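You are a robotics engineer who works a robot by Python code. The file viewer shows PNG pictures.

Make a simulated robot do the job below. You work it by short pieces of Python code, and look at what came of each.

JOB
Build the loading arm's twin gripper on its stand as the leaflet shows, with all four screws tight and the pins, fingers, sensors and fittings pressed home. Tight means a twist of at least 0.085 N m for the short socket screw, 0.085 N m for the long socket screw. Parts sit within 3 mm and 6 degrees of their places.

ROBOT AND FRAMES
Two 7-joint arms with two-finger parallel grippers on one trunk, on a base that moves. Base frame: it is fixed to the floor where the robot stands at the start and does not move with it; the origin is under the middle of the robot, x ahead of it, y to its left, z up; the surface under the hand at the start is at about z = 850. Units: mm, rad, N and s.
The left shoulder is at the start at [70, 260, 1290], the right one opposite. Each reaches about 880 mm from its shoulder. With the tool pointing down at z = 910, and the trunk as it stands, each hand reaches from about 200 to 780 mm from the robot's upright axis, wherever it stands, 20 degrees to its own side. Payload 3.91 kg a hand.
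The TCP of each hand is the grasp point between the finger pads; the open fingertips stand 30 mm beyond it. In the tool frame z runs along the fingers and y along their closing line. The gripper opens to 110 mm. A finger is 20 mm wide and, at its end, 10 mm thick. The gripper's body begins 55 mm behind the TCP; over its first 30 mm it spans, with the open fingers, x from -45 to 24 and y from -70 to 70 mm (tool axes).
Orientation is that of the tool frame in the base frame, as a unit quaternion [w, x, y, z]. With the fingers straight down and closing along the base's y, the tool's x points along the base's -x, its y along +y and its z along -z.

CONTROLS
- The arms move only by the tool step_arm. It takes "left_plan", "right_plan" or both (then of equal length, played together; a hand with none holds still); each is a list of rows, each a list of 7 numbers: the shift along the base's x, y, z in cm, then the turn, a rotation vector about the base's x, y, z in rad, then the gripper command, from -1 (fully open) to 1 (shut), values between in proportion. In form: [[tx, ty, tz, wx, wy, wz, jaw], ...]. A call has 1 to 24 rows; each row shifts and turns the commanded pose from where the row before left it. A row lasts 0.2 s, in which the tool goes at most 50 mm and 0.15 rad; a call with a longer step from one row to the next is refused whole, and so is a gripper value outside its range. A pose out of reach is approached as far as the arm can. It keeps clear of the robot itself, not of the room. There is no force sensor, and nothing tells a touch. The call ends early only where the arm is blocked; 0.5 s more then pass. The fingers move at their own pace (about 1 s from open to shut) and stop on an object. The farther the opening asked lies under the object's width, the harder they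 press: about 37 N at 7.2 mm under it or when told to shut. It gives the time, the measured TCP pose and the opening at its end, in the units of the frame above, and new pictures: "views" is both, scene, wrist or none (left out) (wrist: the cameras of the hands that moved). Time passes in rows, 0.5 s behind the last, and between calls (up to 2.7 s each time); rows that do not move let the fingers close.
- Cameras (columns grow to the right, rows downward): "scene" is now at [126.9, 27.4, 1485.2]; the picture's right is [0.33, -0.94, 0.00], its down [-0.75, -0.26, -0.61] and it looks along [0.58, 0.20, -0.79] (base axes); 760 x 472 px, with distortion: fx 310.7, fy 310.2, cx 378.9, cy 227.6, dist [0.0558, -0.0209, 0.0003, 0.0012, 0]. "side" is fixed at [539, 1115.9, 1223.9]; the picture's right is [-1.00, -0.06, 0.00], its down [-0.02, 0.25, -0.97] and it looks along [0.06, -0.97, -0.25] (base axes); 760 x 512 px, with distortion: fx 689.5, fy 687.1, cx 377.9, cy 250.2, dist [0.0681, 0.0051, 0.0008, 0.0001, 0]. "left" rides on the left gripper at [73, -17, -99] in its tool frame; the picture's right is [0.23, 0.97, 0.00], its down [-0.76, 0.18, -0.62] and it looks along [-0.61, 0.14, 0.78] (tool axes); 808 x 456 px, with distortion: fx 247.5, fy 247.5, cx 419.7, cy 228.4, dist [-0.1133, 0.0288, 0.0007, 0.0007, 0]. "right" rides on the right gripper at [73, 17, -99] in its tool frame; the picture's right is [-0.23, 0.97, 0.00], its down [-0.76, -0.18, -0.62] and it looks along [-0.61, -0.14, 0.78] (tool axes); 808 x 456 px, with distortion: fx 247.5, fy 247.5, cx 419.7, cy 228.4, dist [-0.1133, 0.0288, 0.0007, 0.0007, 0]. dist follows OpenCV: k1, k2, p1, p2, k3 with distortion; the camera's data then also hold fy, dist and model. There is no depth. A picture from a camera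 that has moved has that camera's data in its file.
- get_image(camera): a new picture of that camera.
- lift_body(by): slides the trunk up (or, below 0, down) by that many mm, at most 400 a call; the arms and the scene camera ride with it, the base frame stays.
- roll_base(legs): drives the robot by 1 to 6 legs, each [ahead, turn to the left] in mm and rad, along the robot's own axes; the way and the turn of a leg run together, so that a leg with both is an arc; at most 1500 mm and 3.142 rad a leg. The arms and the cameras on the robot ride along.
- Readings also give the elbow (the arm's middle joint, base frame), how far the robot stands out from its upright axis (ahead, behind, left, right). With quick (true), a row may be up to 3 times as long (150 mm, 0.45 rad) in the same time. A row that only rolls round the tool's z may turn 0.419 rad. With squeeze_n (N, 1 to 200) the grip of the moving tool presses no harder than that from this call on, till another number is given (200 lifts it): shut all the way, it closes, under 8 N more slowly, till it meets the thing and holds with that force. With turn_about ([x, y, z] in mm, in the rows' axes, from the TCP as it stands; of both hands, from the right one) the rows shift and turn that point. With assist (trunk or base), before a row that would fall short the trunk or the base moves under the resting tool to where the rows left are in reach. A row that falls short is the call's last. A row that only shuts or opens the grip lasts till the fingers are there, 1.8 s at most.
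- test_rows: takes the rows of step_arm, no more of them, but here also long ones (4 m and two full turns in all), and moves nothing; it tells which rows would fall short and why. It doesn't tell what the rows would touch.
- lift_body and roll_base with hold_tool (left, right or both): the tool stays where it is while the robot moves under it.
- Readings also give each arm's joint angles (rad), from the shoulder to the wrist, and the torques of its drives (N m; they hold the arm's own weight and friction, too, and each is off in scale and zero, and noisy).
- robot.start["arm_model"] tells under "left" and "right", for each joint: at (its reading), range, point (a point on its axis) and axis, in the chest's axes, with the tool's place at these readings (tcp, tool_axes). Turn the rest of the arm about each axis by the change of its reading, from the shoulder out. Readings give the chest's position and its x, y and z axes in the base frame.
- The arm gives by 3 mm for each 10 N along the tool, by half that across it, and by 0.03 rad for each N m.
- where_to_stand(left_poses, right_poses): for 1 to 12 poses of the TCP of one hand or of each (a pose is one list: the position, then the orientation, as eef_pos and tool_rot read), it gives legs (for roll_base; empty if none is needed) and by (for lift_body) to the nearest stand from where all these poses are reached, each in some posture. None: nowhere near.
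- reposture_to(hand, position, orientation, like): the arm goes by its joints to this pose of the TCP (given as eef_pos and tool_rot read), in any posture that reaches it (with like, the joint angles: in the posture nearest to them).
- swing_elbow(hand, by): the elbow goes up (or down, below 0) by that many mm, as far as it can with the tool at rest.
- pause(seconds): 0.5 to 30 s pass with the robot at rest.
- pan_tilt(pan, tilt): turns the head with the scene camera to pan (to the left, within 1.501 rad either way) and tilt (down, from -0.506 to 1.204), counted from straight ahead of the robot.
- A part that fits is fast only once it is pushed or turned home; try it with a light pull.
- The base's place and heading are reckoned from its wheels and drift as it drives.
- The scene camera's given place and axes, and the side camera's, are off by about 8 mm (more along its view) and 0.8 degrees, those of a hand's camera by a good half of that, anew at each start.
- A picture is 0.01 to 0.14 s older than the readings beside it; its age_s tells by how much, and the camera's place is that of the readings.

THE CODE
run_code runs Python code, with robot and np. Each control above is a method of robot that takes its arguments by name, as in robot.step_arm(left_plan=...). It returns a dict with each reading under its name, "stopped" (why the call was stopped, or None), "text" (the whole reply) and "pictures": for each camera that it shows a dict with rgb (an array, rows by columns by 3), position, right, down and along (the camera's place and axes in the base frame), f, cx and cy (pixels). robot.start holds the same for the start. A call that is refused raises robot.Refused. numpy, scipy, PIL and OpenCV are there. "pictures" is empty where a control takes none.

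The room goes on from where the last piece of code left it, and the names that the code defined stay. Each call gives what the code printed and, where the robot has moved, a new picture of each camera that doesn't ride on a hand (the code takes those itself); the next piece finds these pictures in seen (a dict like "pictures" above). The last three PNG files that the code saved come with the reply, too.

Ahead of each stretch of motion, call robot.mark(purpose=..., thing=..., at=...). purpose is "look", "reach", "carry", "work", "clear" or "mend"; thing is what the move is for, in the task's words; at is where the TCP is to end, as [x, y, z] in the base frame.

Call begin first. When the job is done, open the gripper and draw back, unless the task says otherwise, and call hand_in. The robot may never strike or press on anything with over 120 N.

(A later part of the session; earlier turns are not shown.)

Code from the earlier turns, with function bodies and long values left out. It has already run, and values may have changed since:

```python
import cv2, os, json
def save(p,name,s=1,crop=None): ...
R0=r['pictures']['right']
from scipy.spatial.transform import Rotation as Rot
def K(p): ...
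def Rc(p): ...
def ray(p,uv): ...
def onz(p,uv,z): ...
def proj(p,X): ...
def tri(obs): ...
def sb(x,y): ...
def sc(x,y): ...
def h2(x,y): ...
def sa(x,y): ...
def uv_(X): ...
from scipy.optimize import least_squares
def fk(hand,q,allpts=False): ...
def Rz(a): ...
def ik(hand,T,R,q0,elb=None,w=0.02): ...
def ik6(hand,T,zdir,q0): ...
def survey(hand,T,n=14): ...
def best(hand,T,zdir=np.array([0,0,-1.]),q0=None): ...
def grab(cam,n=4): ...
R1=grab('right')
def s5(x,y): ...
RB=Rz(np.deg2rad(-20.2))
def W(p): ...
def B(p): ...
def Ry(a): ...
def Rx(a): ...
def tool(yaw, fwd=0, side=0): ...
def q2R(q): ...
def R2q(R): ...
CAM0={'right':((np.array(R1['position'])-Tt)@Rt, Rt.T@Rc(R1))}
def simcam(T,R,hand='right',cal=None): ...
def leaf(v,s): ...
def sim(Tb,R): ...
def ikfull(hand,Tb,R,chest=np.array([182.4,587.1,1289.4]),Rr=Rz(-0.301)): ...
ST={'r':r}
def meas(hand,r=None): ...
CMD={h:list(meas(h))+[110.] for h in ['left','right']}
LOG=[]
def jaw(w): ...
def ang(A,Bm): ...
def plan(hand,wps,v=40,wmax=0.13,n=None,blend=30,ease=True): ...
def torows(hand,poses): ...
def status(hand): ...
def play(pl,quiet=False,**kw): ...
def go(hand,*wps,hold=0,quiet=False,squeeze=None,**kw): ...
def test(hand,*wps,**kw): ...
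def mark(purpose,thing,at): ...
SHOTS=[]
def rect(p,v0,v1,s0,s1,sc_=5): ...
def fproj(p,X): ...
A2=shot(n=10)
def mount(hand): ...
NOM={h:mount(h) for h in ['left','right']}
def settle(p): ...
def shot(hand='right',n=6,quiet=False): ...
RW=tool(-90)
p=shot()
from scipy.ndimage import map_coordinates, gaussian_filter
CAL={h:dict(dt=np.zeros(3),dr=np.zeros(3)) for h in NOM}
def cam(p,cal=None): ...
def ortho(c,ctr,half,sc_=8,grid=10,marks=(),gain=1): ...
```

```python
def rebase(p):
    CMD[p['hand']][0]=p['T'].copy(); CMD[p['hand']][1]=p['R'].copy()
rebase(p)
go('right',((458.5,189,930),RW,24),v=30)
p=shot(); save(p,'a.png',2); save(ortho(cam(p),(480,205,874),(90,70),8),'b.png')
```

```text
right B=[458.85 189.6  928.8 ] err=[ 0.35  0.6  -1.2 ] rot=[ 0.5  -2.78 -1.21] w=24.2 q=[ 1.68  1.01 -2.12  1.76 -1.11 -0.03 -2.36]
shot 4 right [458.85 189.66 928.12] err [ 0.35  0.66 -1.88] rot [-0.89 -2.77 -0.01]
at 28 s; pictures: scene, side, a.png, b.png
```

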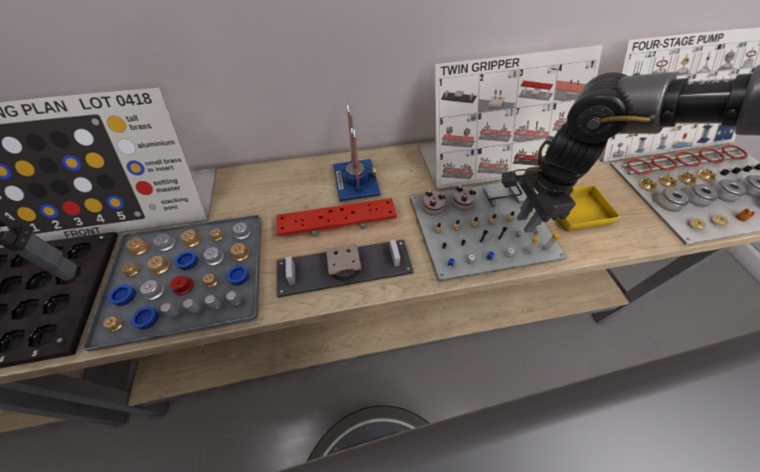

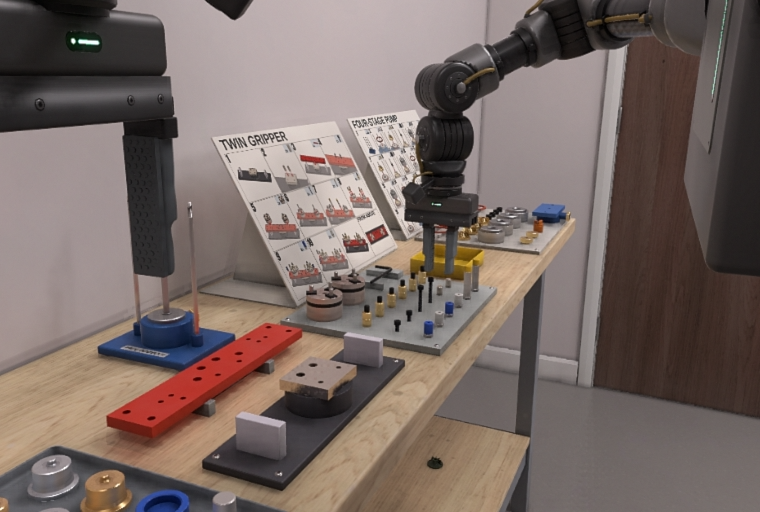

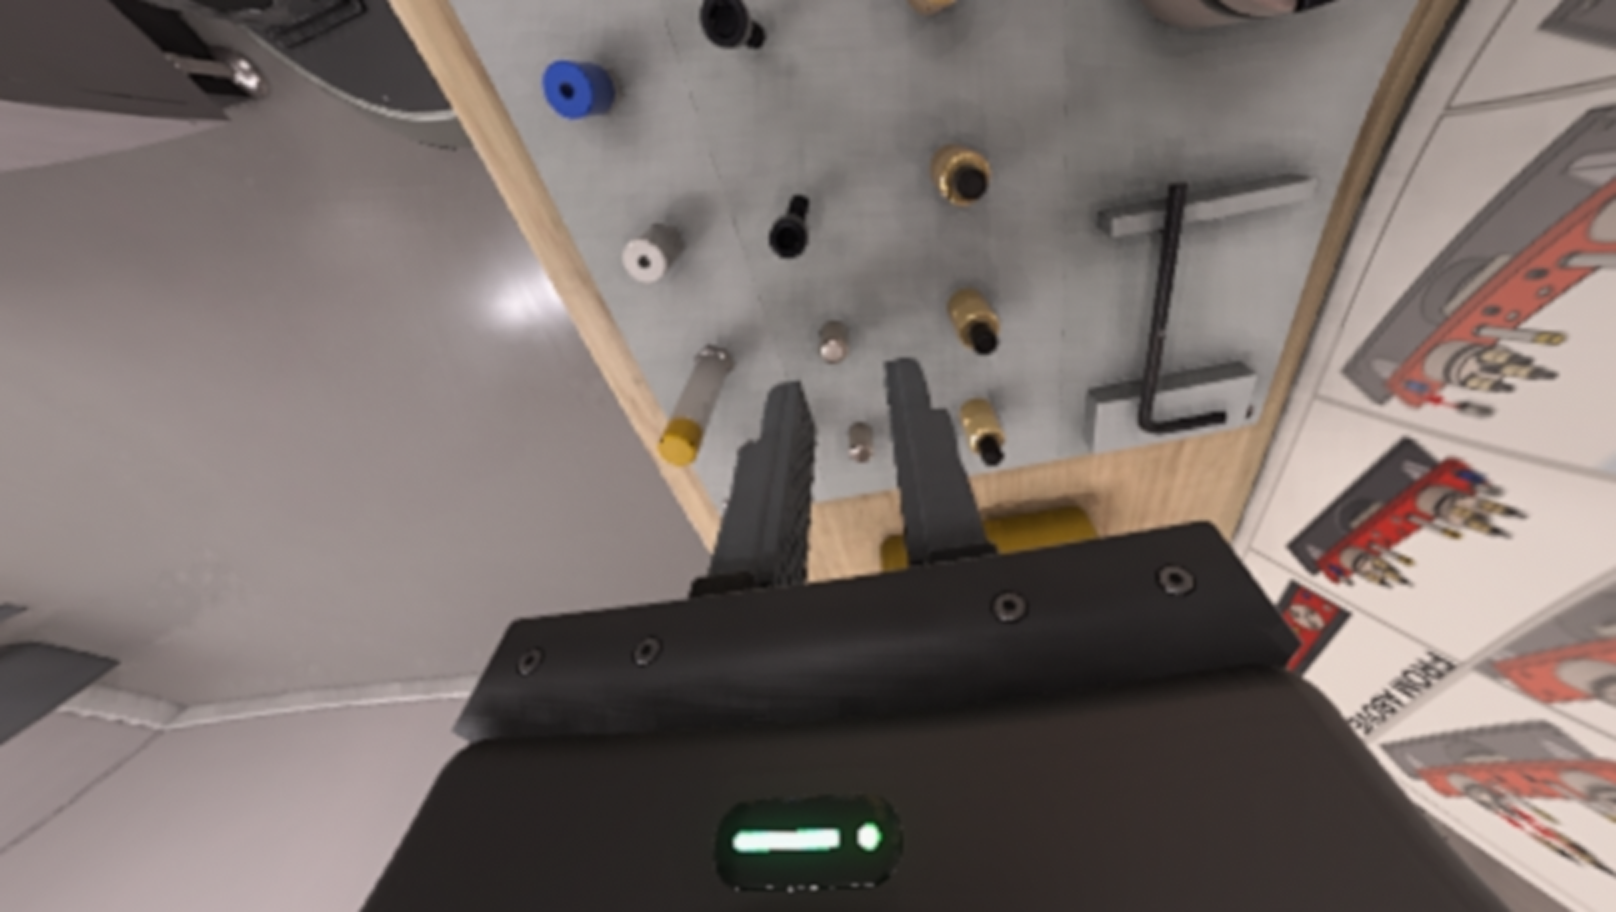

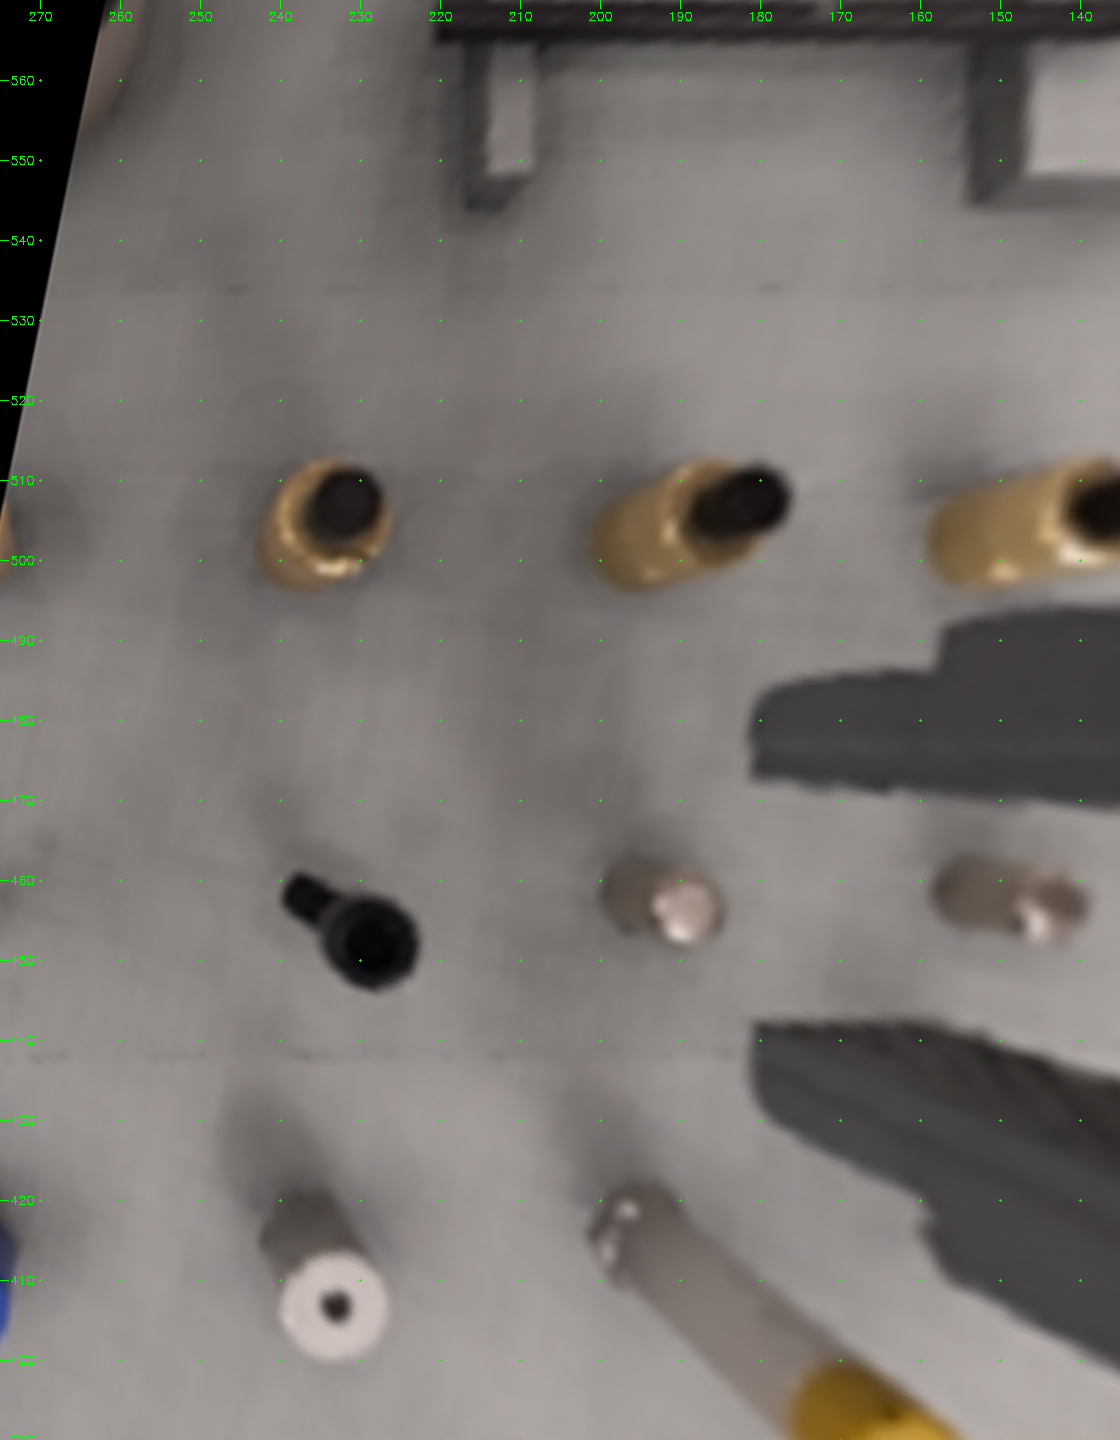

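```python
MASKP={}
def gmask(p):
    """True where the scene is seen"""
    m=np.ones(p['rgb'].shape[:2],np.uint8); c=cam(p); 
    poly=np.array([(170,456),(220,375),(222,355),(245,300),(610,252),(660,320),(765,456)])
    if p['hand']=='left': poly=np.array([(85,456),(200,320),(185,280),(215,228),(265,228),(620,290),(660,350),(730,456)])
    cv2.fillPoly(m,[poly.astype(np.int32)],0)
    for s in (1,-1):
        P=[(x,s*(p['w']/2+y),z) for x in(-14,14) for y,z in[(-2,33),(14,33),(22,-55),(-2,-55)]]
        uv=fproj(c,p['Tb']+np.array(P)@p['Rb'].T); cv2.fillConvexPoly(m,cv2.convexHull(uv.astype(np.int32)),0)
    return m
def patch(c,X0,e1,e2,h,sc_,m=None):
    g=(np.arange(int(2*h*sc_)+1)/sc_-h); A,Bq=np.meshgrid(g,g)
    Xs=np.array(X0)+A[...,None]*e1+Bq[...,None]*e2
    cc=(Xs-c['position'])@Rc(c)
    if (cc[...,2]<10).any() or (np.hypot(cc[...,0],cc[...,1])/cc[...,2]).max()>1.9: return None
    uv=fproj(c,Xs).astype(np.float32)
    if uv[...,0].min()<1 or uv[...,0].max()>c['rgb'].shape[1]-2 or uv[...,1].min()<1 or uv[...,1].max()>c['rgb'].shape[0]-2: return None
    if m is not None and cv2.remap(m,uv[...,0],uv[...,1],cv2.INTER_NEAREST).min()==0: return None
    return cv2.remap(c['rgb'].astype(np.float32),uv[...,0],uv[...,1],cv2.INTER_CUBIC)
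def match(ref,tgt,sc_):
    f=lambda x: gaussian_filter(x.mean(2),sc_*0.6)
    s=cv2.matchTemplate(f(tgt),f(ref),cv2.TM_CCOEFF_NORMED); j,i=np.unravel_index(s.argmax(),s.shape)
    if i in(0,s.shape[1]-1) or j in (0,s.shape[0]-1): return None
    H=np.array([[s[j,i+1]+s[j,i-1]-2*s[j,i],(s[j+1,i+1]+s[j-1,i-1]-s[j+1,i-1]-s[j-1,i+1])/4],[0,s[j+1,i]+s[j-1,i]-2*s[j,i]]]); H[1,0]=H[0,1]
    g=np.array([s[j,i+1]-s[j,i-1],s[j+1,i]-s[j-1,i]])/2; ev=np.linalg.eigvalsh(-H)
    if ev[0]<=0: return None
    d=np.linalg.solve(-H,g)
    return (np.array([i,j])+d-(s.shape[0]-1)/2)/sc_,s.max(),ev[0]*sc_**2
OBS={}   # name -> {shot id: uv}
e1=np.array([0,-1.,0]); e2=np.array([-.485,0,-.875])
cams=[cam(q) for q in SHOTS]; ms=[gmask(q) for q in SHOTS]
for v in np.arange(305,-90,-18):
    for s in np.arange(20,270,18):
        X0=leaf(v,s); T_=[patch(c,X0,e1,e2,16,2,m) for c,m in zip(cams,ms)]
        ids=[i for i,t in enumerate(T_) if t is not None]
        if len(ids)<2: continue
        i0=ids[np.argmin([np.linalg.norm(cams[i]['position']-X0) for i in ids])]
        ref=patch(cams[i0],X0,e1,e2,9,2)
        if ref.mean(2).std()<12: continue
        o={i0:fproj(cams[i0],X0)}
        for i in ids:
            if i==i0: continue
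            m=match(ref,T_[i],2)
            if m and m[1]>0.9 and m[2]>0.012: o[i]=fproj(cams[i],X0+m[0][0]*e1+m[0][1]*e2)
        if len(o)>1: OBS['lf_%d_%d'%(v,s)]=o
from collections import Counter
print(Counter(tuple(sorted(o)) for o in OBS.values()))
ims=[cv2.resize(SHOTS[i]['rgb'][150:310,x0:x0+160],None,fx=5,fy=5,interpolation=cv2.INTER_CUBIC) for i,x0 in [(0,230),(0,490),(1,340),(4,340)]]
save(np.vstack([np.hstack(ims[:2]),np.hstack(ims[2:])]),'a.png')
```

```text
Counter({(3, 4): 11, (2, 3, 4): 7, (2, 3): 6, (1, 3): 2, (2, 4): 2})
at 28 s; pictures: a.png
```

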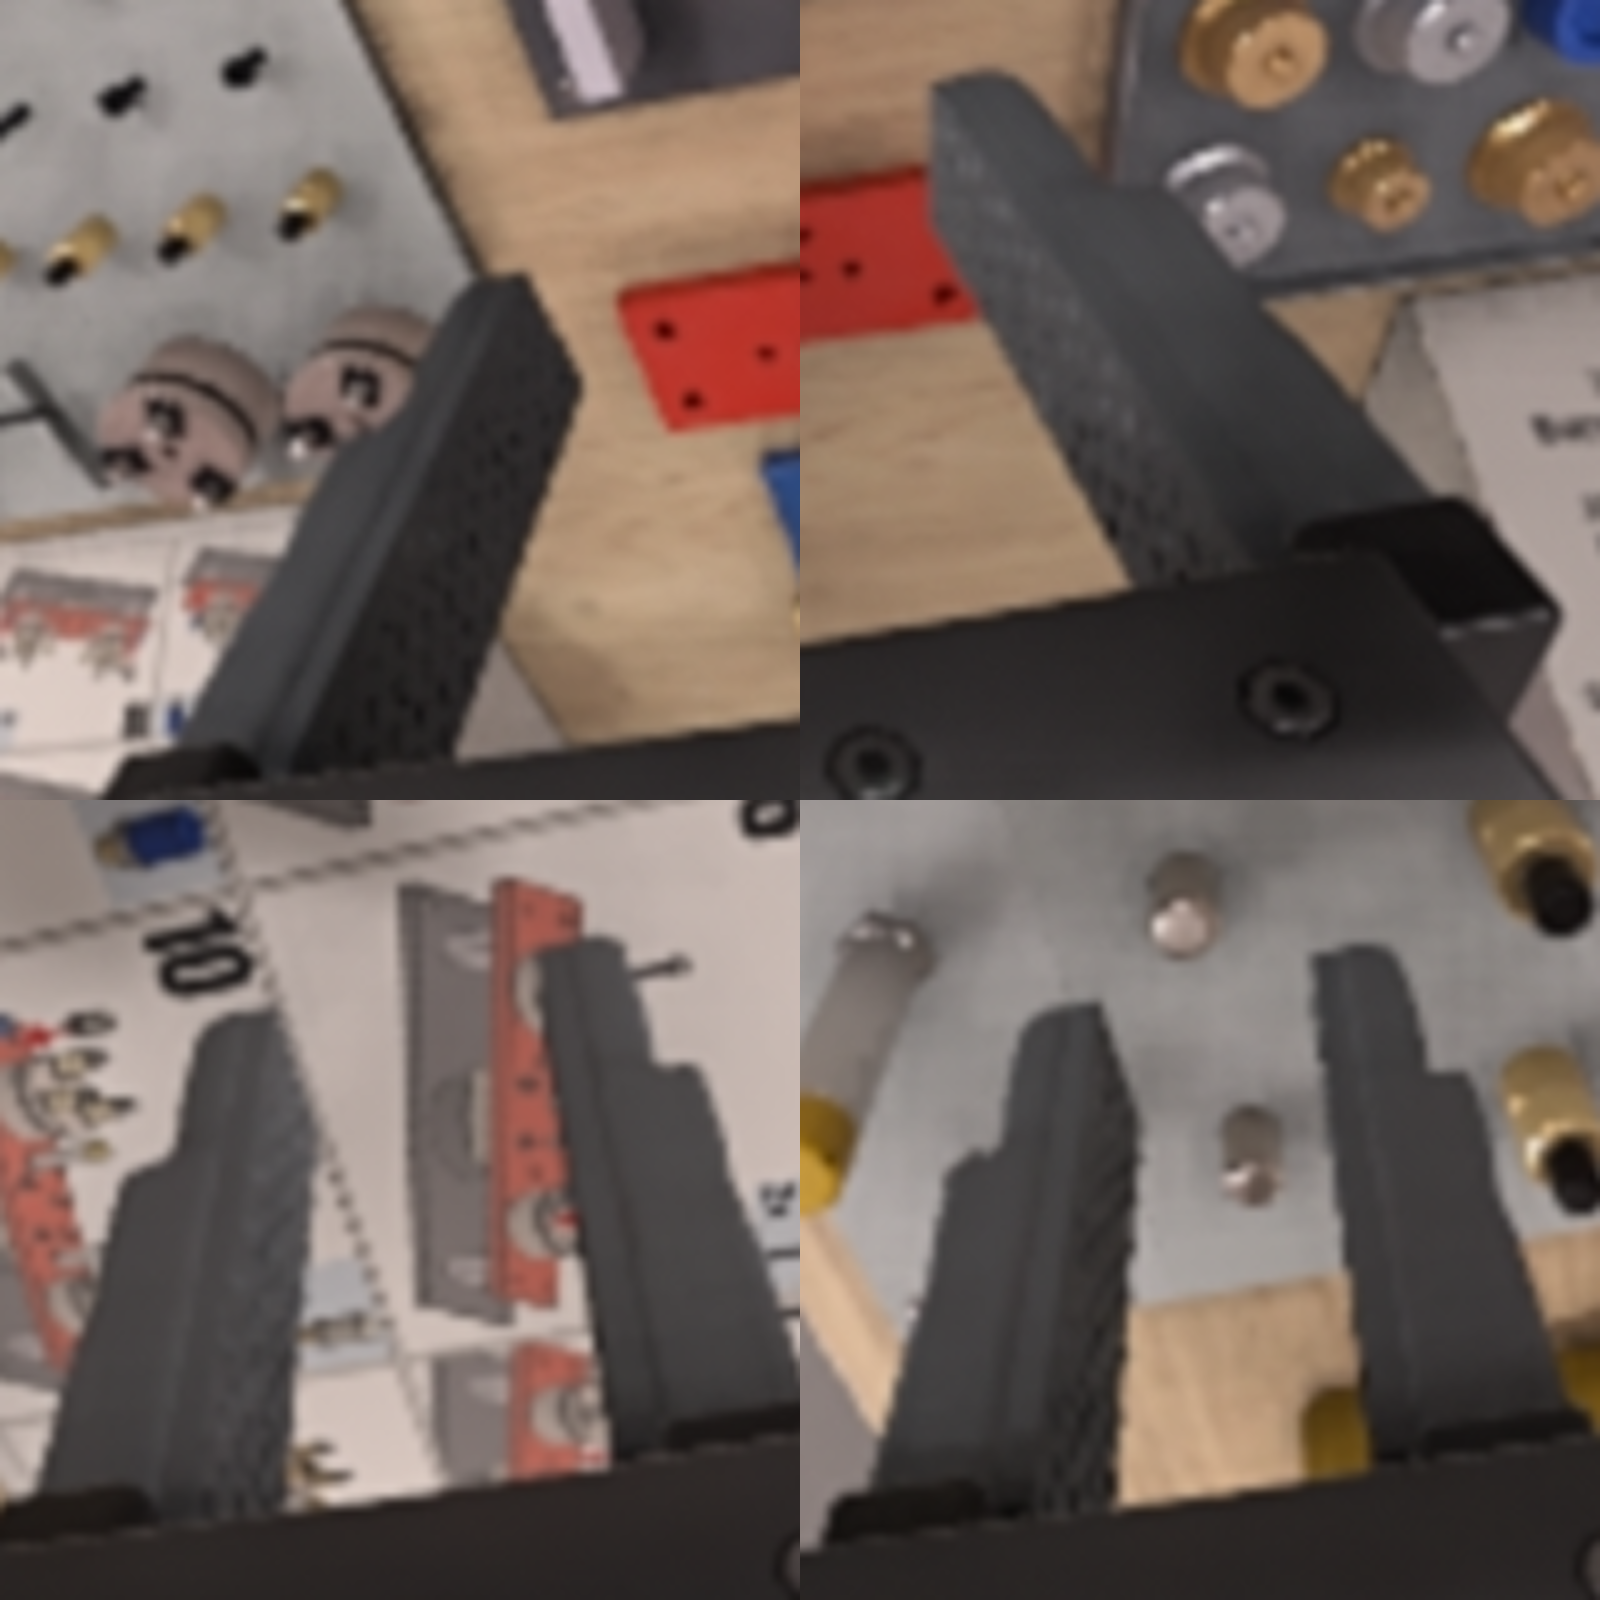

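```python
def fp(x0,x,y): return np.array([x0+(x+.5)/5-.5,150+(y+.5)/5-.5])
FING={'right':[((10,-55,30),fp(230,527,272)),((-10,-55,30),fp(230,583,382)),((10,55,30),fp(490,130,86)),((-10,55,30),fp(490,130,215)),
((10,-15.1,30),fp(340,272,208)),((-10,-15.1,30),fp(340,321,335)),((10,15.1,30),fp(340,538,152)),
((10,-12.1,30),fp(340,300,202)),((-10,-12.1,30),fp(340,340,322)),((10,12.1,30),fp(340,512,155))],'left':[]}
def toolcam(hand,cal=None):
    return cam(dict(R1,hand=hand,Tb=np.zeros(3),Rb=np.eye(3)),cal)
c=toolcam('right')
for P_,uv in FING['right']: print(P_,fproj(c,P_)-uv)
def circ(c,ctr,r,sign=0,span=None,ch=None,arc=None,it=3,fixr=False):
    """fit a circle edge on plane z=ctr[2]; sign +1: brighter outside. returns centre, r, rms"""
    x=np.array(ctr[:2],float); z=ctr[2]; span=span or max(1.2,0.45*r)
    img=c['rgb'].astype(np.float32); img=img.mean(2) if ch is None else img@np.array(ch,np.float32)
    th=np.linspace(0,2*np.pi,48,endpoint=False) if arc is None else np.deg2rad(np.linspace(arc[0],arc[1],40))
    D=np.c_[np.cos(th),np.sin(th)]
    for k in range(it):
        rs=np.arange(max(0.1,r-span),r+span,0.05); Pp=x+D[:,None,:]*rs[None,:,None]
        uv=fproj(c,np.concatenate([Pp,np.full(Pp.shape[:2]+(1,),z)],-1))
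        pr=map_coordinates(img,[uv[...,1],uv[...,0]],order=3,mode='nearest'); g=np.gradient(gaussian_filter(pr,(0,4),mode='nearest'),axis=1)
        g=np.abs(g) if sign==0 else g*sign
        j=g.argmax(1); w=g.max(1); w=np.clip(w,0,np.median(w))/np.median(w)*((j>0)&(j<len(rs)-1)); E=x+D*rs[j][:,None]
        s=least_squares(lambda q:np.r_[w*(np.linalg.norm(E-q[:2],axis=1)-q[2]),(100 if fixr else 1e-3)*(q[2]-r)],[*x,r],loss='soft_l1',f_scale=0.15)
        x,r=s.x[:2],s.x[2]
    return np.r_[x,z],r,np.sqrt(np.mean(s.fun**2))
def addc(name,i,uv,z,r,**kw):
    c=cam(SHOTS[i]); X0=onz(c,uv,z); Xc,rr,e=circ(c,X0,r,**kw); OBS.setdefault(name,{})[i]=fproj(c,Xc); print(name,i,Xc,'r %.2f e %.2f'%(rr,e),OBS[name][i]-np.array(uv)); return Xc
addc('white2',3,h2(685,210),883,6,sign=-1); addc('white2',4,h2(644,262),883,6,sign=-1); OBS['white2'][0]=np.array(h2(371,311))
addc('blue2',3,h2(635,81),881,1.6,sign=1,ch=(0,0,1)); addc('blue2',4,h2(567,91),881,1.6,sign=1,ch=(0,0,1))
addc('ls2',3,h2(793,185),902,4.5,sign=1); addc('ls2',4,h2(788,238),902,4.5,sign=1)
addc('sens1',3,h2(708,347),915,5.5,sign=-1,ch=(.5,.5,0)); addc('sens1',4,h2(678,448),915,5.5,sign=-1,ch=(.5,.5,0))
OBS['keytip']={3:np.array(h2(1083,149)),4:np.array(h2(1179,183)),1:np.array(h2(381,545))}
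def BA(hand='right',free=(),verbose=True,wf=1.0):
    names=[n for n,o in OBS.items() if sum(SHOTS[i]['hand']==hand for i in o)>1]
    ids=sorted({i for n in names for i in OBS[n] if SHOTS[i]['hand']==hand})
    X0=np.array([tri([(cam(SHOTS[i]),uv) for i,uv in OBS[n].items() if i in ids])[0] for n in names])
    per={i:([k for k,n in enumerate(names) if i in OBS[n]],np.array([OBS[n][i] for n in names if i in OBS[n]])) for i in ids}
    FP=np.array([f[0] for f in FING[hand]],float); FU=np.array([f[1] for f in FING[hand]])
    def mk(x):
        d=dict(dt=x[:3],dr=x[3:6]/1000)
        if 'f' in free: d['fs']=1+x[6]/1000
        if 'c' in free: d['dcx']=x[7]; d['dcy']=x[8]
        return {hand:d}
    def f(x,parts=False):
        cal=mk(x); n=len(ids); D=x[9:9+6*n].reshape(n,6); Xs=x[9+6*n:].reshape(-1,3); res=[]
        for k,i in enumerate(ids):
            q=dict(SHOTS[i]); q['Tb']=q['Tb']+D[k,:3]; q['Rb']=Rot.from_rotvec(D[k,3:]/1000).as_matrix()@q['Rb']
            res.append((fproj(cam(q,cal),Xs[per[i][0]])-per[i][1]).ravel()/0.25)
        rf=(fproj(toolcam(hand,cal),FP)-FU).ravel()/0.6*wf if len(FP) else np.zeros(0)
        if parts: return res,rf,D,Xs
        return np.concatenate(res+[rf,D[:,:3].ravel()/0.15,D[:,3:].ravel()/0.5,x[:3]/5,x[3:6]/10,x[6:9]/[10,3,3]])
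    x0=np.r_[CAL[hand]['dt'],CAL[hand]['dr']*1000,0,0,0,np.zeros(6*len(ids)),X0.ravel()]
    s=least_squares(f,x0,loss='soft_l1',f_scale=2.0,x_scale='jac',max_nfev=40)
    res,rf,D,Xs=f(s.x,True); cov=np.linalg.pinv(s.jac.T@s.jac)
    if verbose:
        print('cal',s.x[:9],'sd',np.sqrt(np.diag(cov))[:9],'cost',s.cost)
        print('rms px',{i:round(0.25*np.sqrt(np.mean(r_**2)),2) for i,r_ in zip(ids,res)},'fing',rf*0.6/max(wf,1e-9))
        print('pose corr',np.abs(D).max(0))
    return mk(s.x)[hand],dict(zip(names,Xs)),dict(zip(ids,D))
c1,XP,D=BA(); c2,_,_=BA(wf=1e-3); c3,_,_=BA(free=('f','c'))
print({k:v for k,v in XP.items() if not k.startswith('lf')})
```

```text
(10, -55, 30) [-5.97 -7.85]
(-10, -55, 30) [-4.03 -4.6 ]
(10, 55, 30) [-3.52 -9.32]
(-10, 55, 30) [-3.1  -4.35]
(10, -15.1, 30) [-3.3  -8.85]
(-10, -15.1, 30) [-3.77 -6.76]
(10, 15.1, 30) [-5.62 -8.44]
(10, -12.1, 30) [-3.99 -8.72]
(-10, -12.1, 30) [-3.   -5.06]
(10, 12.1, 30) [-5.6  -7.97]
white2 3 [411.08 234.38 883.  ] r 6.18 e 0.23 [-0.31 -0.17]
white2 4 [410.7  234.92 883.  ] r 6.21 e 0.12 [-0.35 -0.57]
blue2 3 [410.14 279.88 881.  ] r 1.60 e 0.02 [0.09 0.2 ]
blue2 4 [409.32 279.74 881.  ] r 1.64 e 0.07 [-0.26 -0.35]
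ls2 3 [457.22 234.48 902.  ] r 4.61 e 0.14 [-0.41  0.68]
ls2 4 [456.37 234.76 902.  ] r 4.76 e 0.20 [-0.11  0.06]
sens1 3 [410.41 188.87 915.  ] r 4.80 e 0.32 [-0.38 -0.1 ]
sens1 4 [408.  188.4 915. ] r 6.34 e 0.71 [-3.38  2.23]
cal [ 6.36 -0.4  -0.62  1.59 -4.3   6.65  0.   -0.    0.  ] sd [ 0.31  0.34  0.27  2.02  1.57  0.73 10.    3.    3.  ] cost 66.20052850034172
rms px {0: np.float64(0.18), 1: np.float64(0.16), 2: np.float64(0.08), 3: np.float64(0.16), 4: np.float64(0.1)} fing [ 0.3  -0.77  1.77  1.28 -1.95 -1.29 -1.56  2.23  1.49 -1.32  0.65 -0.56 -2.18 -0.63  0.67 -1.15  1.31  1.16 -2.02 -0.18]
pose corr [0.57 0.41 0.12 0.32 0.27 0.26]
cal [ 4.17 -0.09 -2.17 10.59 -3.87  9.12 -0.    0.    0.  ] sd [ 0.57  0.65  0.33  2.54  1.77  0.81 10.    3.    3.  ] cost 14.956895950514284
rms px {0: np.float64(0.03), 1: np.float64(0.11), 2: np.float64(0.07), 3: np.float64(0.13), 4: np.float64(0.09)} fing [ 1.38 -5.48  2.79 -3.17 -0.82 -6.05 -0.39 -2.12  2.39 -6.07  1.55 -4.99 -1.27 -5.39  1.57 -5.9   2.21 -3.27 -1.12 -4.94]
pose corr [0.13 0.18 0.06 0.07 0.21 0.17]
cal [ 6.85 -0.7  -0.22  0.98 -3.03  7.6  -0.41 -0.64 -1.2 ] sd [0.62 0.53 0.74 2.23 2.59 1.07 2.94 0.65 1.16] cost 64.29003998432452
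rms px {0: np.float64(0.1), 1: np.float64(0.12), 2: np.float64(0.07), 3: np.float64(0.16), 4: np.float64(0.09)} fing [ 0.36 -0.66  1.81  1.31 -1.87 -1.24 -1.51  2.2   1.57 -1.21  0.71 -0.54 -2.09 -0.54  0.76 -1.05  1.37  1.18 -1.93 -0.09]
pose corr [0.67 0.29 0.1  0.39 0.48 0.16]
{'white2': array([406.85, 239.25, 875.62]), 'blue2': array([408.91, 285.83, 880.5 ]), 'ls2': array([455.79, 239.84, 900.17]), 'sens1': array([409.7 , 196.51, 919.28]), 'keytip': array([568.41, 224.6 , 872.78])}
at 28 s; pictures: none, as the robot has not moved
```

```python
del OBS['sens1']
def BA(hand='right',free=(),verbose=True,wf=1.0,sp=0.15,sr=0.5):
    names=[n for n,o in OBS.items() if sum(SHOTS[i]['hand']==hand for i in o)>1]
    ids=sorted({i for n in names for i in OBS[n] if SHOTS[i]['hand']==hand})
    X0=np.array([tri([(cam(SHOTS[i]),uv) for i,uv in OBS[n].items() if i in ids])[0] for n in names])
    per={i:([k for k,n in enumerate(names) if i in OBS[n]],np.array([OBS[n][i] for n in names if i in OBS[n]])) for i in ids}
    FP=np.array([f[0] for f in FING[hand]],float); FU=np.array([f[1] for f in FING[hand]]); NP=12
    def mk(x):
        d=dict(dt=x[:3],dr=x[3:6]/1000)
        if 'f' in free: d['fs']=1+x[6]/1000
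        if 'c' in free: d['dcx']=x[7]; d['dcy']=x[8]
        return {hand:d}
    def f(x,parts=False):
        cal=mk(x); n=len(ids); D=x[NP:NP+6*n].reshape(n,6); Xs=x[NP+6*n:].reshape(-1,3); res=[]
        for k,i in enumerate(ids):
            q=dict(SHOTS[i]); q['Tb']=q['Tb']+D[k,:3]; q['Rb']=Rot.from_rotvec(D[k,3:]/1000).as_matrix()@q['Rb']
            res.append((fproj(cam(q,cal),Xs[per[i][0]])-per[i][1]).ravel()/0.2)
        rf=(fproj(toolcam(hand,cal),FP+np.sign(FP)*x[9:12])-FU).ravel()/0.6*wf if len(FP) else np.zeros(0)
        if parts: return res,rf,D,Xs
        return np.concatenate(res+[rf,D[:,:3].ravel()/sp,D[:,3:].ravel()/sr,x[:3]/5,x[3:6]/10,x[6:12]/[10,3,3,2,0.5,0.7]])
    x0=np.r_[CAL[hand]['dt'],CAL[hand]['dr']*1000,np.zeros(6),np.zeros(6*len(ids)),X0.ravel()]
    s=least_squares(f,x0,loss='soft_l1',f_scale=2.0,x_scale='jac',max_nfev=40)
    res,rf,D,Xs=f(s.x,True); cov=np.linalg.pinv(s.jac.T@s.jac)
    if verbose:
        print('cal',s.x[:NP],'\n sd',np.sqrt(np.diag(cov))[:NP],'cost %.1f'%s.cost)
        print(' rms px',{i:float(round(0.2*np.sqrt(np.mean(r_**2)),2)) for i,r_ in zip(ids,res)},'\n fing',rf*0.6/max(wf,1e-9))
        print(' pose corr',np.abs(D).max(0))
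    return mk(s.x)[hand],dict(zip(names,Xs)),dict(zip(ids,D))
c1,XP,D=BA(); c3,_,_=BA(free=('f','c'))
print({k:v for k,v in XP.items() if not k.startswith('lf')})
CAL['right']=c1
save(np.hstack([ortho(cam(SHOTS[i]),(455,205,872),(60,45),8) for i in (3,4)]),'a.png')
```

```text
cal [ 5.72 -0.05 -1.51  5.61 -4.66  7.85  0.    0.   -0.   -0.91  0.69 -1.64] 
 sd [ 0.36  0.27  0.28  1.83  1.29  0.67 10.    3.    3.    0.16  0.17  0.65] cost 26.3
 rms px {0: 0.13, 1: 0.1, 2: 0.08, 3: 0.07, 4: 0.07} 
 fing [-0.3   0.15  0.16  0.08  0.15 -0.68  0.4   0.42  0.83 -0.3  -0.67 -1.81 -0.43 -0.05  0.02 -0.13  0.02 -0.09 -0.3   0.4 ]
 pose corr [0.22 0.23 0.05 0.21 0.43 0.29]
cal [ 6.94  0.04 -2.25  5.69 -2.53  8.23  4.7  -0.41 -1.06 -0.81  0.86 -1.32] 
 sd [0.7  0.41 0.68 2.06 2.28 0.91 2.72 0.55 1.09 0.17 0.19 0.65] cost 24.0
 rms px {0: 0.06, 1: 0.07, 2: 0.07, 3: 0.07, 4: 0.07} 
 fing [-0.06  0.08  0.4   0.09 -0.04 -0.57  0.24  0.59  0.77 -0.25 -0.72 -1.7  -0.22 -0.03 -0.07 -0.07 -0.05  0.02 -0.06  0.41]
 pose corr [0.22 0.32 0.05 0.24 0.41 0.28]
{'white2': array([407.  , 238.99, 878.7 ]), 'blue2': array([408.62, 285.17, 882.36]), 'ls2': array([455.21, 239.18, 900.99]), 'keytip': array([567.13, 224.12, 874.33])}
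at 28 s; pictures: a.png
```

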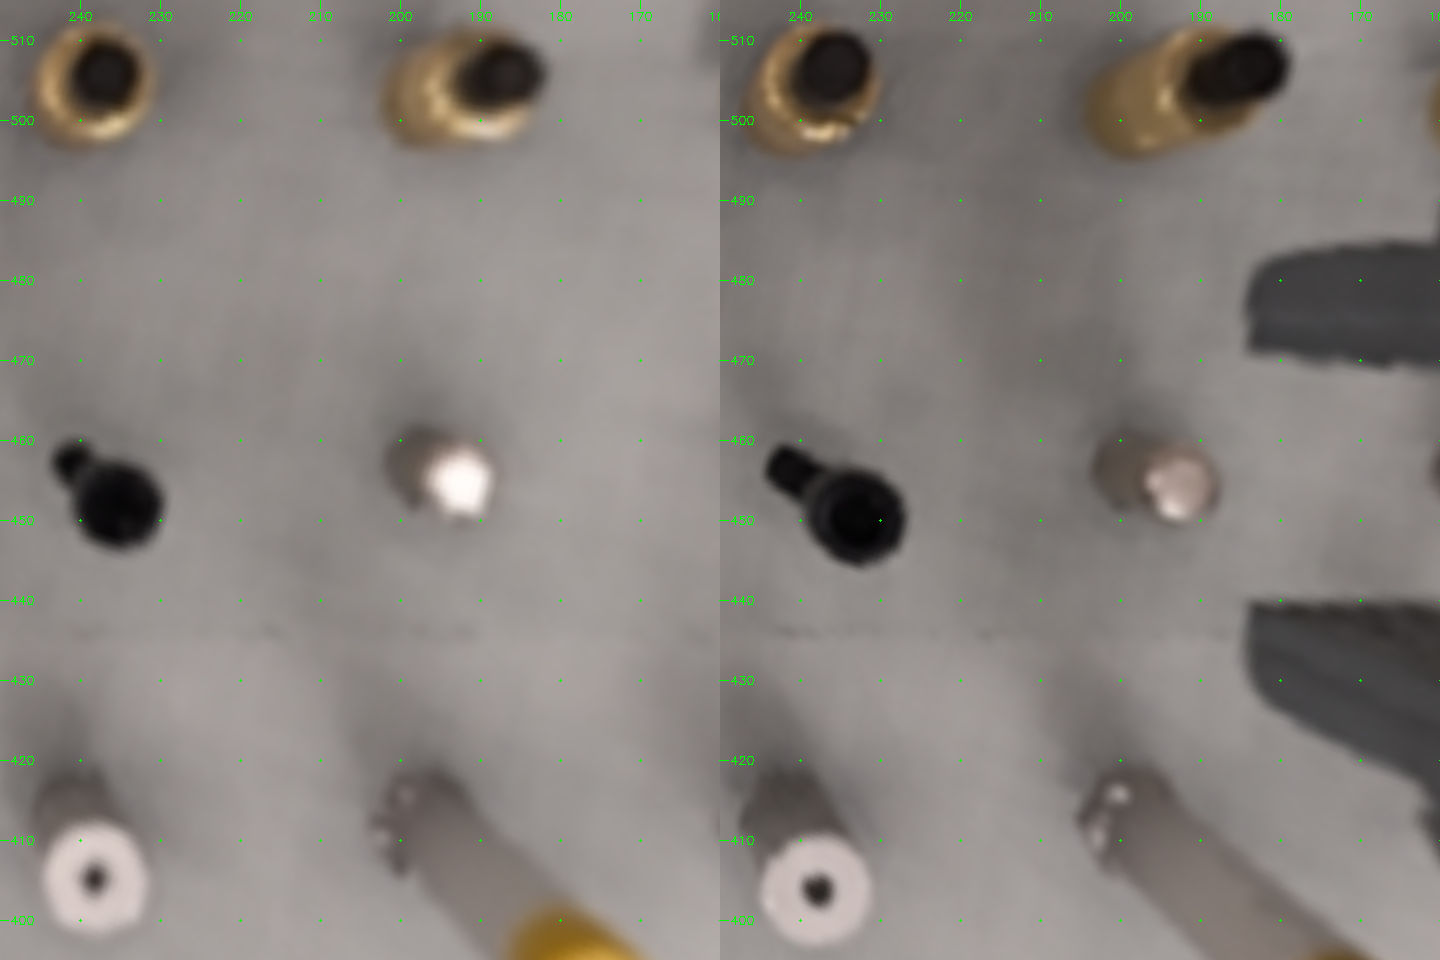

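```python
rebase(SHOTS[4])
mark('reach','first dowel pin',(454.9,193.2,897))
go('right',((454.9,193.2,915),RW,22),((454.9,193.2,897),RW,22),v=15)
p=shot()
def crop(p,x0=340,y0=120,w=160,h=160,s=5,gain=1,pts=()):
    im=cv2.resize(p['rgb'][y0:y0+h,x0:x0+w],None,fx=s,fy=s,interpolation=cv2.INTER_CUBIC)
    if gain!=1: im=(255*(im/255.)**(1/gain)).astype(np.uint8)
    for q in pts:
        q=(np.array(q).reshape(-1,2)-[x0,y0]+.5)*s-.5
        for x,y in q: cv2.circle(im,(int(x*16),int(y*16)),16,(0,255,0),-1,cv2.LINE_AA,4)
    return im
def ring(c,X,r,n=24):
    th=np.linspace(0,2*np.pi,n,endpoint=False); return fproj(c,np.array(X)+r*np.c_[np.cos(th),np.sin(th),0*th])
c=cam(p)
def side(box=(380,230,500,350),s=7,n=3,gain=1):
    q=grab('side',n); return crop(q,box[0],box[1],box[2]-box[0],box[3]-box[1],s,gain)
save(np.hstack([crop(p,370,150,100,100,8,pts=[ring(c,(454.9,193.2,874),4),ring(c,(454.9,193.2,858.5),4)]),side((400,220,500,320),8)]),'a.png')
```

```text
right B=[454.07 191.89 899.5 ] err=[-0.83 -1.31  2.5 ] rot=[-2.29 -3.28 -1.21] w=22.1 q=[ 1.61  0.99 -2.12  1.74 -1.05 -0.07 -2.37]
shot 5 right [454.38 192.69 898.93] err [-0.52 -0.51  1.93] rot [-1.11 -3.26 -2.97]
at 30 s; pictures: scene, side, a.png
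```

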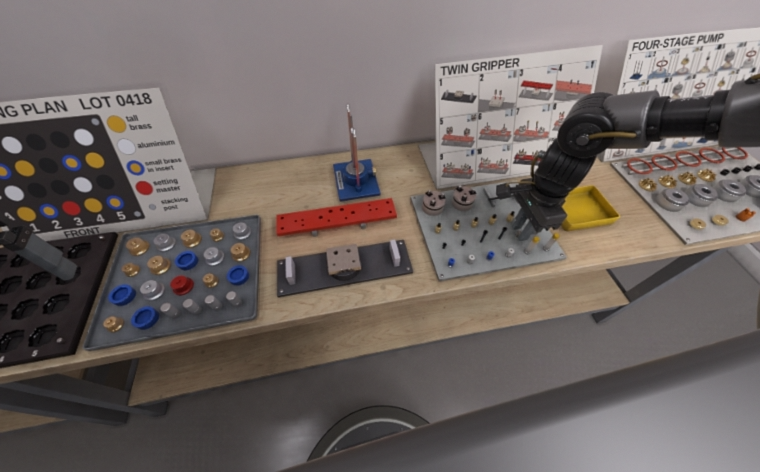

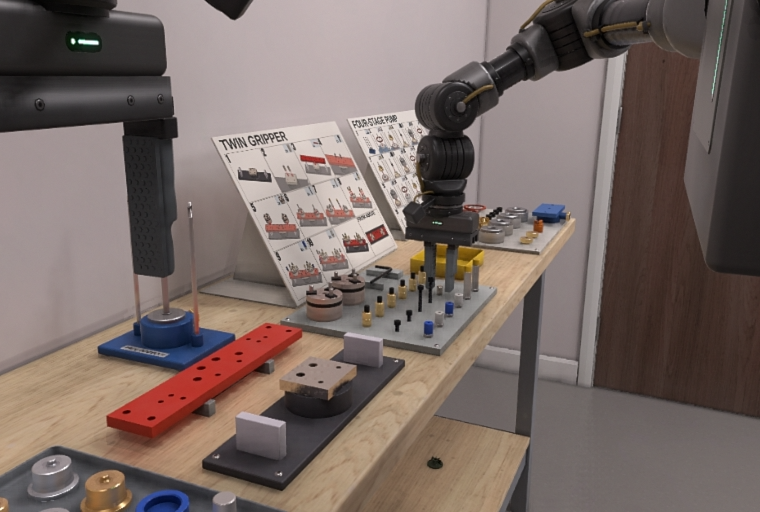

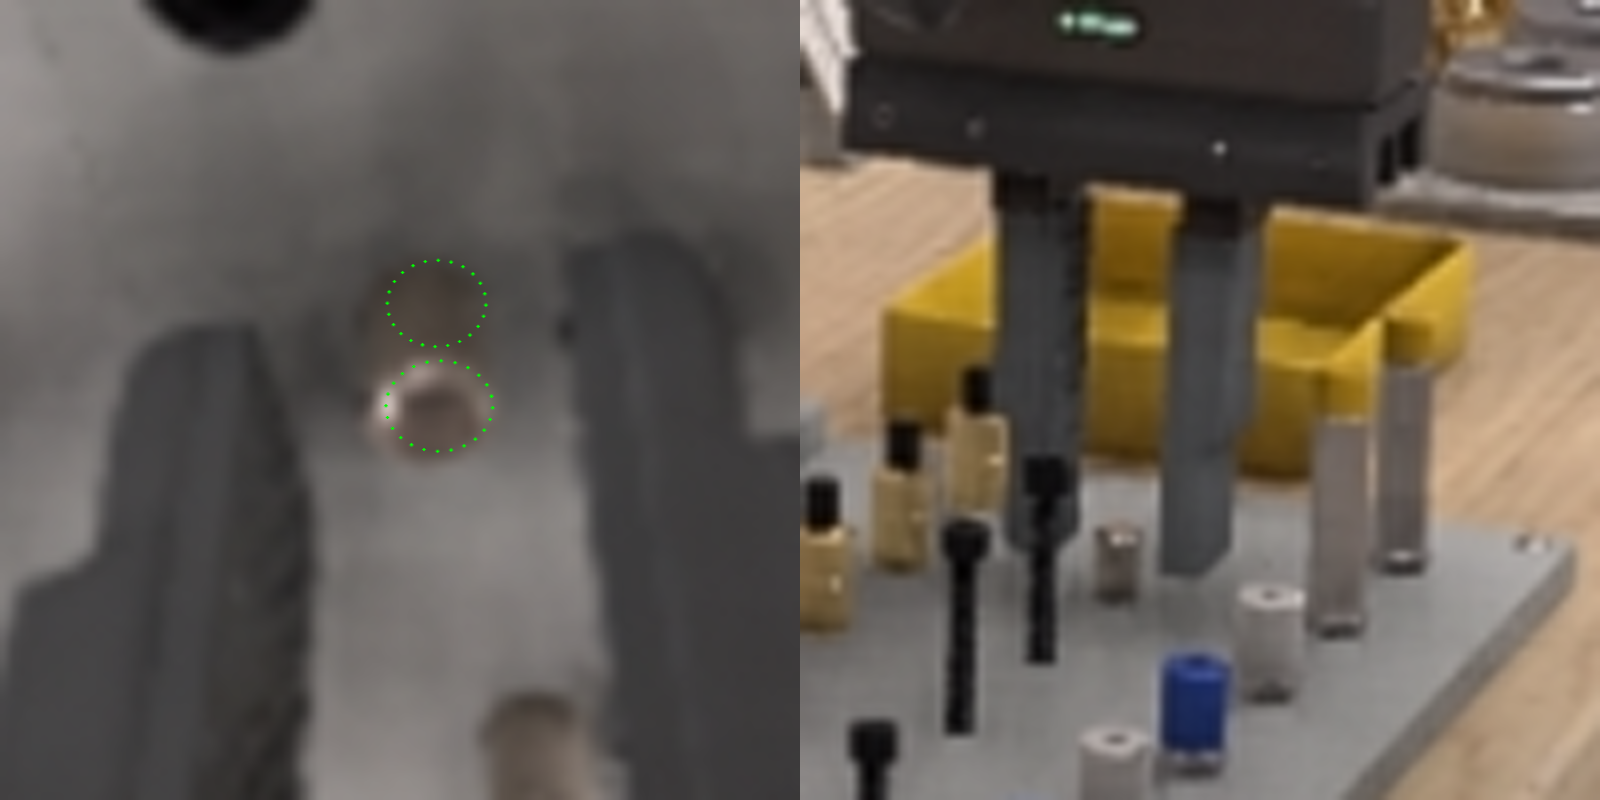

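```python
def rel(hand,d=(0,0,0),yaw=0,w=None):
    T,R,w0=CMD[hand]; return (B(T)+np.array(d,float),Rz(np.deg2rad(yaw))@R,w0 if w is None else w)
def poses(hand,lst):
    out=[];T,R,w=CMD[hand]
    for t,r_,w_ in lst:
        T=W(t) if t is not None else T; R=R if r_ is None else r_; w=w if w_ is None else w_; out.append((T,R,w))
    return out
def seq(hand,lst,**kw): return play({hand:poses(hand,lst)},**kw)
seq('right',[rel('right',(0,0,-2.5)),(None,None,None),(None,None,0)])
pg=shot()
mark('carry','first dowel pin',(472,610,935))
go('right',rel('right',(0,0,22)),v=10)
pl_=shot()
save(np.hstack([crop(pg,370,150,100,100,8,gain=1.3),crop(pl_,370,130,100,100,8,gain=1.3)]),'a.png'); save(side((400,220,500,320),8),'b.png')
```

```text
right B=[455.38 192.38 897.  ] err=[ 0.48 -0.82  2.5 ] rot=[-2.29 -3.28 -1.21] w=8.6 q=[ 1.6   0.99 -2.13  1.73 -1.04 -0.07 -2.37]
shot 6 right [453.83 193.13 896.01] err [-1.07 -0.07  1.51] rot [-2.21 -2.85 -2.75]
right B=[454.03 193.16 918.2 ] err=[-0.87 -0.04  1.7 ] rot=[ 0.5  -2.78 -1.21] w=8.5 q=[ 1.67  1.   -2.14  1.77 -1.07 -0.05 -2.35]
shot 7 right [452.12 194.28 918.63] err [-2.78  1.08  2.13] rot [-1.02 -2.56 -1.47]
at 32 s; pictures: scene, side, a.png, b.png
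```

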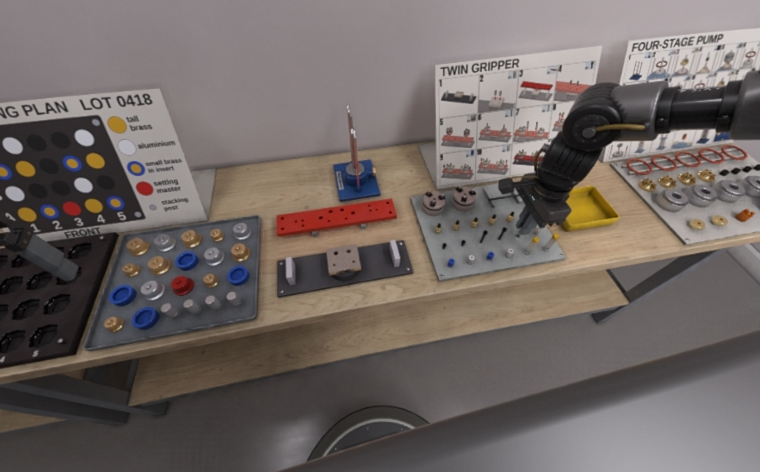

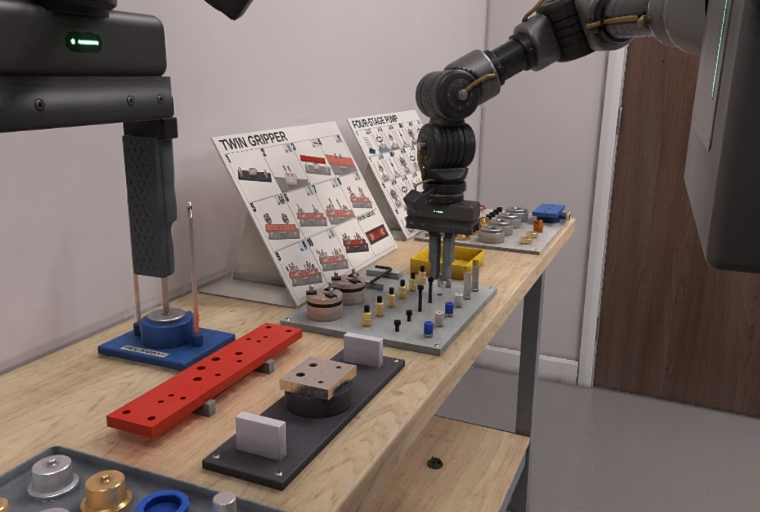

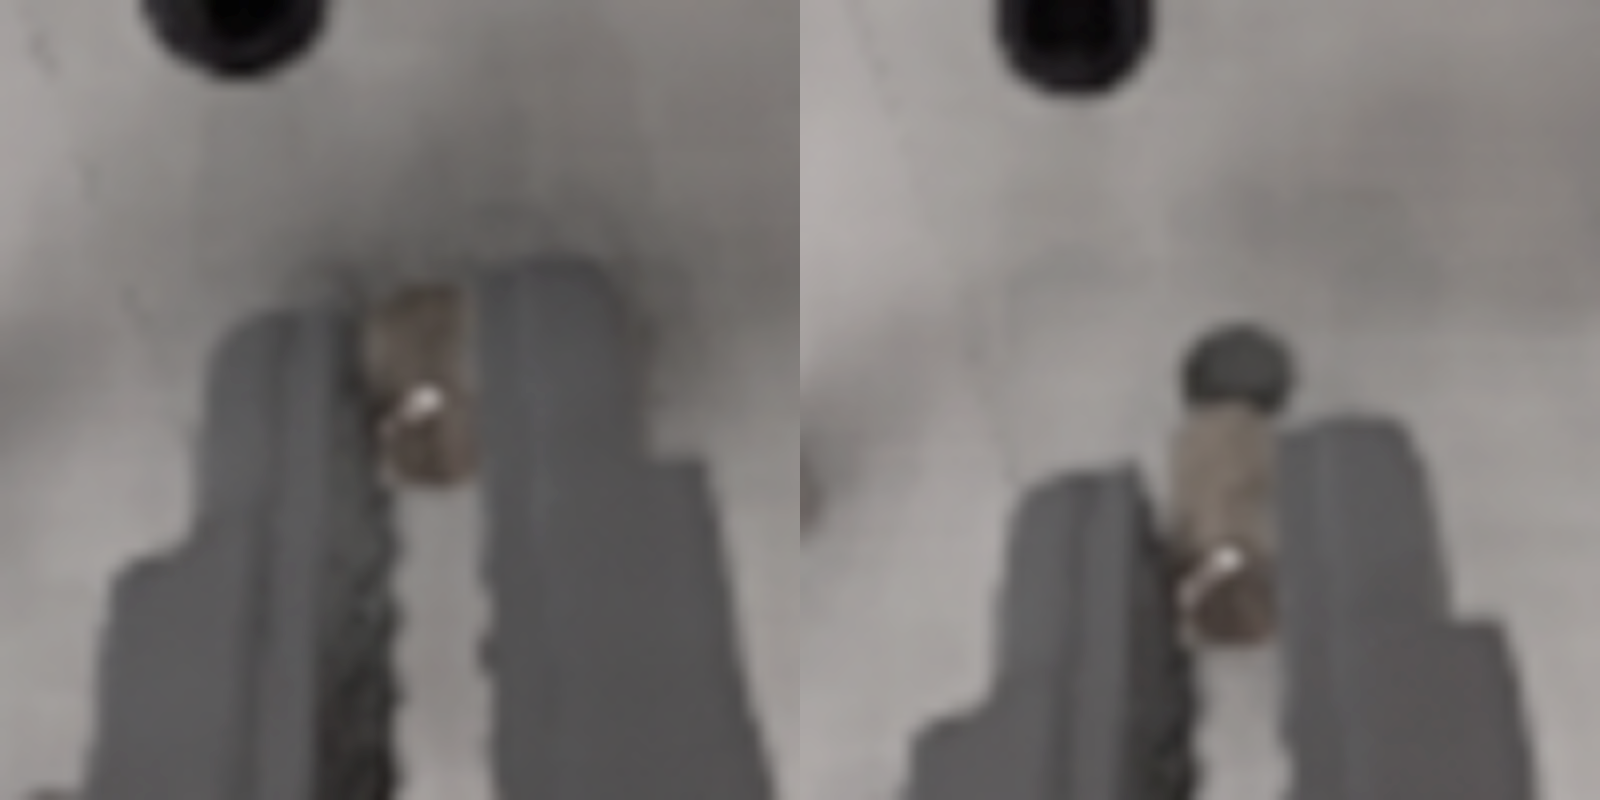

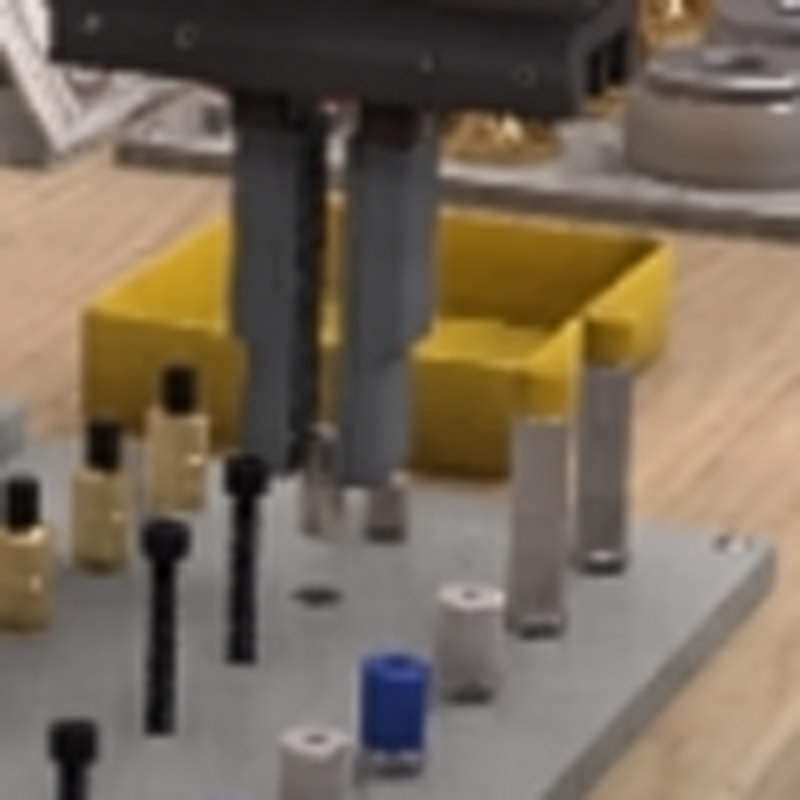

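```python
def track(name,i,X,r,add=True,**kw):
    c=cam(SHOTS[i]); Xc,rr,e=circ(c,X,r,**kw)
    if add: OBS.setdefault(name,{})[i]=fproj(c,Xc)
    return Xc,rr,e
for i in (3,4,5,6,7):
    a=track('white2',i,XP['white2'],6.2,sign=-1); b=track('blue2',i,XP['blue2'],1.6,sign=1,ch=(0,0,1)); d=track('ls2',i,XP['ls2'],4.6,sign=1)
    print(i,a[0]-XP['white2'],b[0]-XP['blue2'],d[0]-XP['ls2'],'reading-pic',B(SHOTS[i]['r']['right_eef_pos'])-SHOTS[i]['Tb'])
for i in range(3):
    g=robot.get_image(camera='right'); q=g['pictures']['right']; print(q['position'],q['age_s'])
print(pl_['position'],[l['clock'] for l in LOG],[l['chest position'] for l in LOG],[l['left_eef_pos'] for l in LOG])
```

```text
3 [ 0.51 -0.08  0.  ] [0.31 0.05 0.  ] [ 0.34 -0.05  0.  ] reading-pic [-0.3   0.98  0.4 ]
4 [-0.28  0.28  0.  ] [-0.24  0.18  0.  ] [-0.26  0.25  0.  ] reading-pic [ 0.01 -0.06  0.68]
5 [-1.35 -0.52  0.  ] [-0.83 -0.08  0.  ] [-1.04 -0.15  0.  ] reading-pic [-0.31 -0.8   0.57]
6 [-1.58 -0.64  0.  ] [-0.94 -0.06  0.  ] [-1.19 -0.26  0.  ] reading-pic [ 1.55 -0.76  0.99]
7 [-3.01 -0.1   0.  ] [-2.79  0.63  0.  ] [-2.45  0.16  0.  ] reading-pic [ 1.91 -1.13 -0.43]
[ 532.5   89.  1018. ] 0.032
[ 532.5   89.  1018. ] 0.032
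[ 532.5   89.  1018. ] 0.032
[ 532.5   89.  1018. ] [22.4, 24.4, 27.1, 28.3, 29.5, 30.8, 32.1] [[181.8, 587.5, 1290.2], [181.9, 587.2, 1290.6], [182.3, 585.4, 1290.4], [182.5, 585.6, 1290.4], [182.6, 585.6, 1290.5], [182.7, 585.5, 1290.4], [181.5, 586.7, 1292.4]] [[691.0, 827.2, 1142.8], [691.1, 827.0, 1142.9], [690.8, 826.8, 1143.0], [691.1, 827.0, 1142.9], [691.1, 827.0, 1142.9], [691.1, 827.0, 1142.9], [691.0, 827.0, 1142.9]]
at 32 s; pictures: none, as the robot has not moved
```

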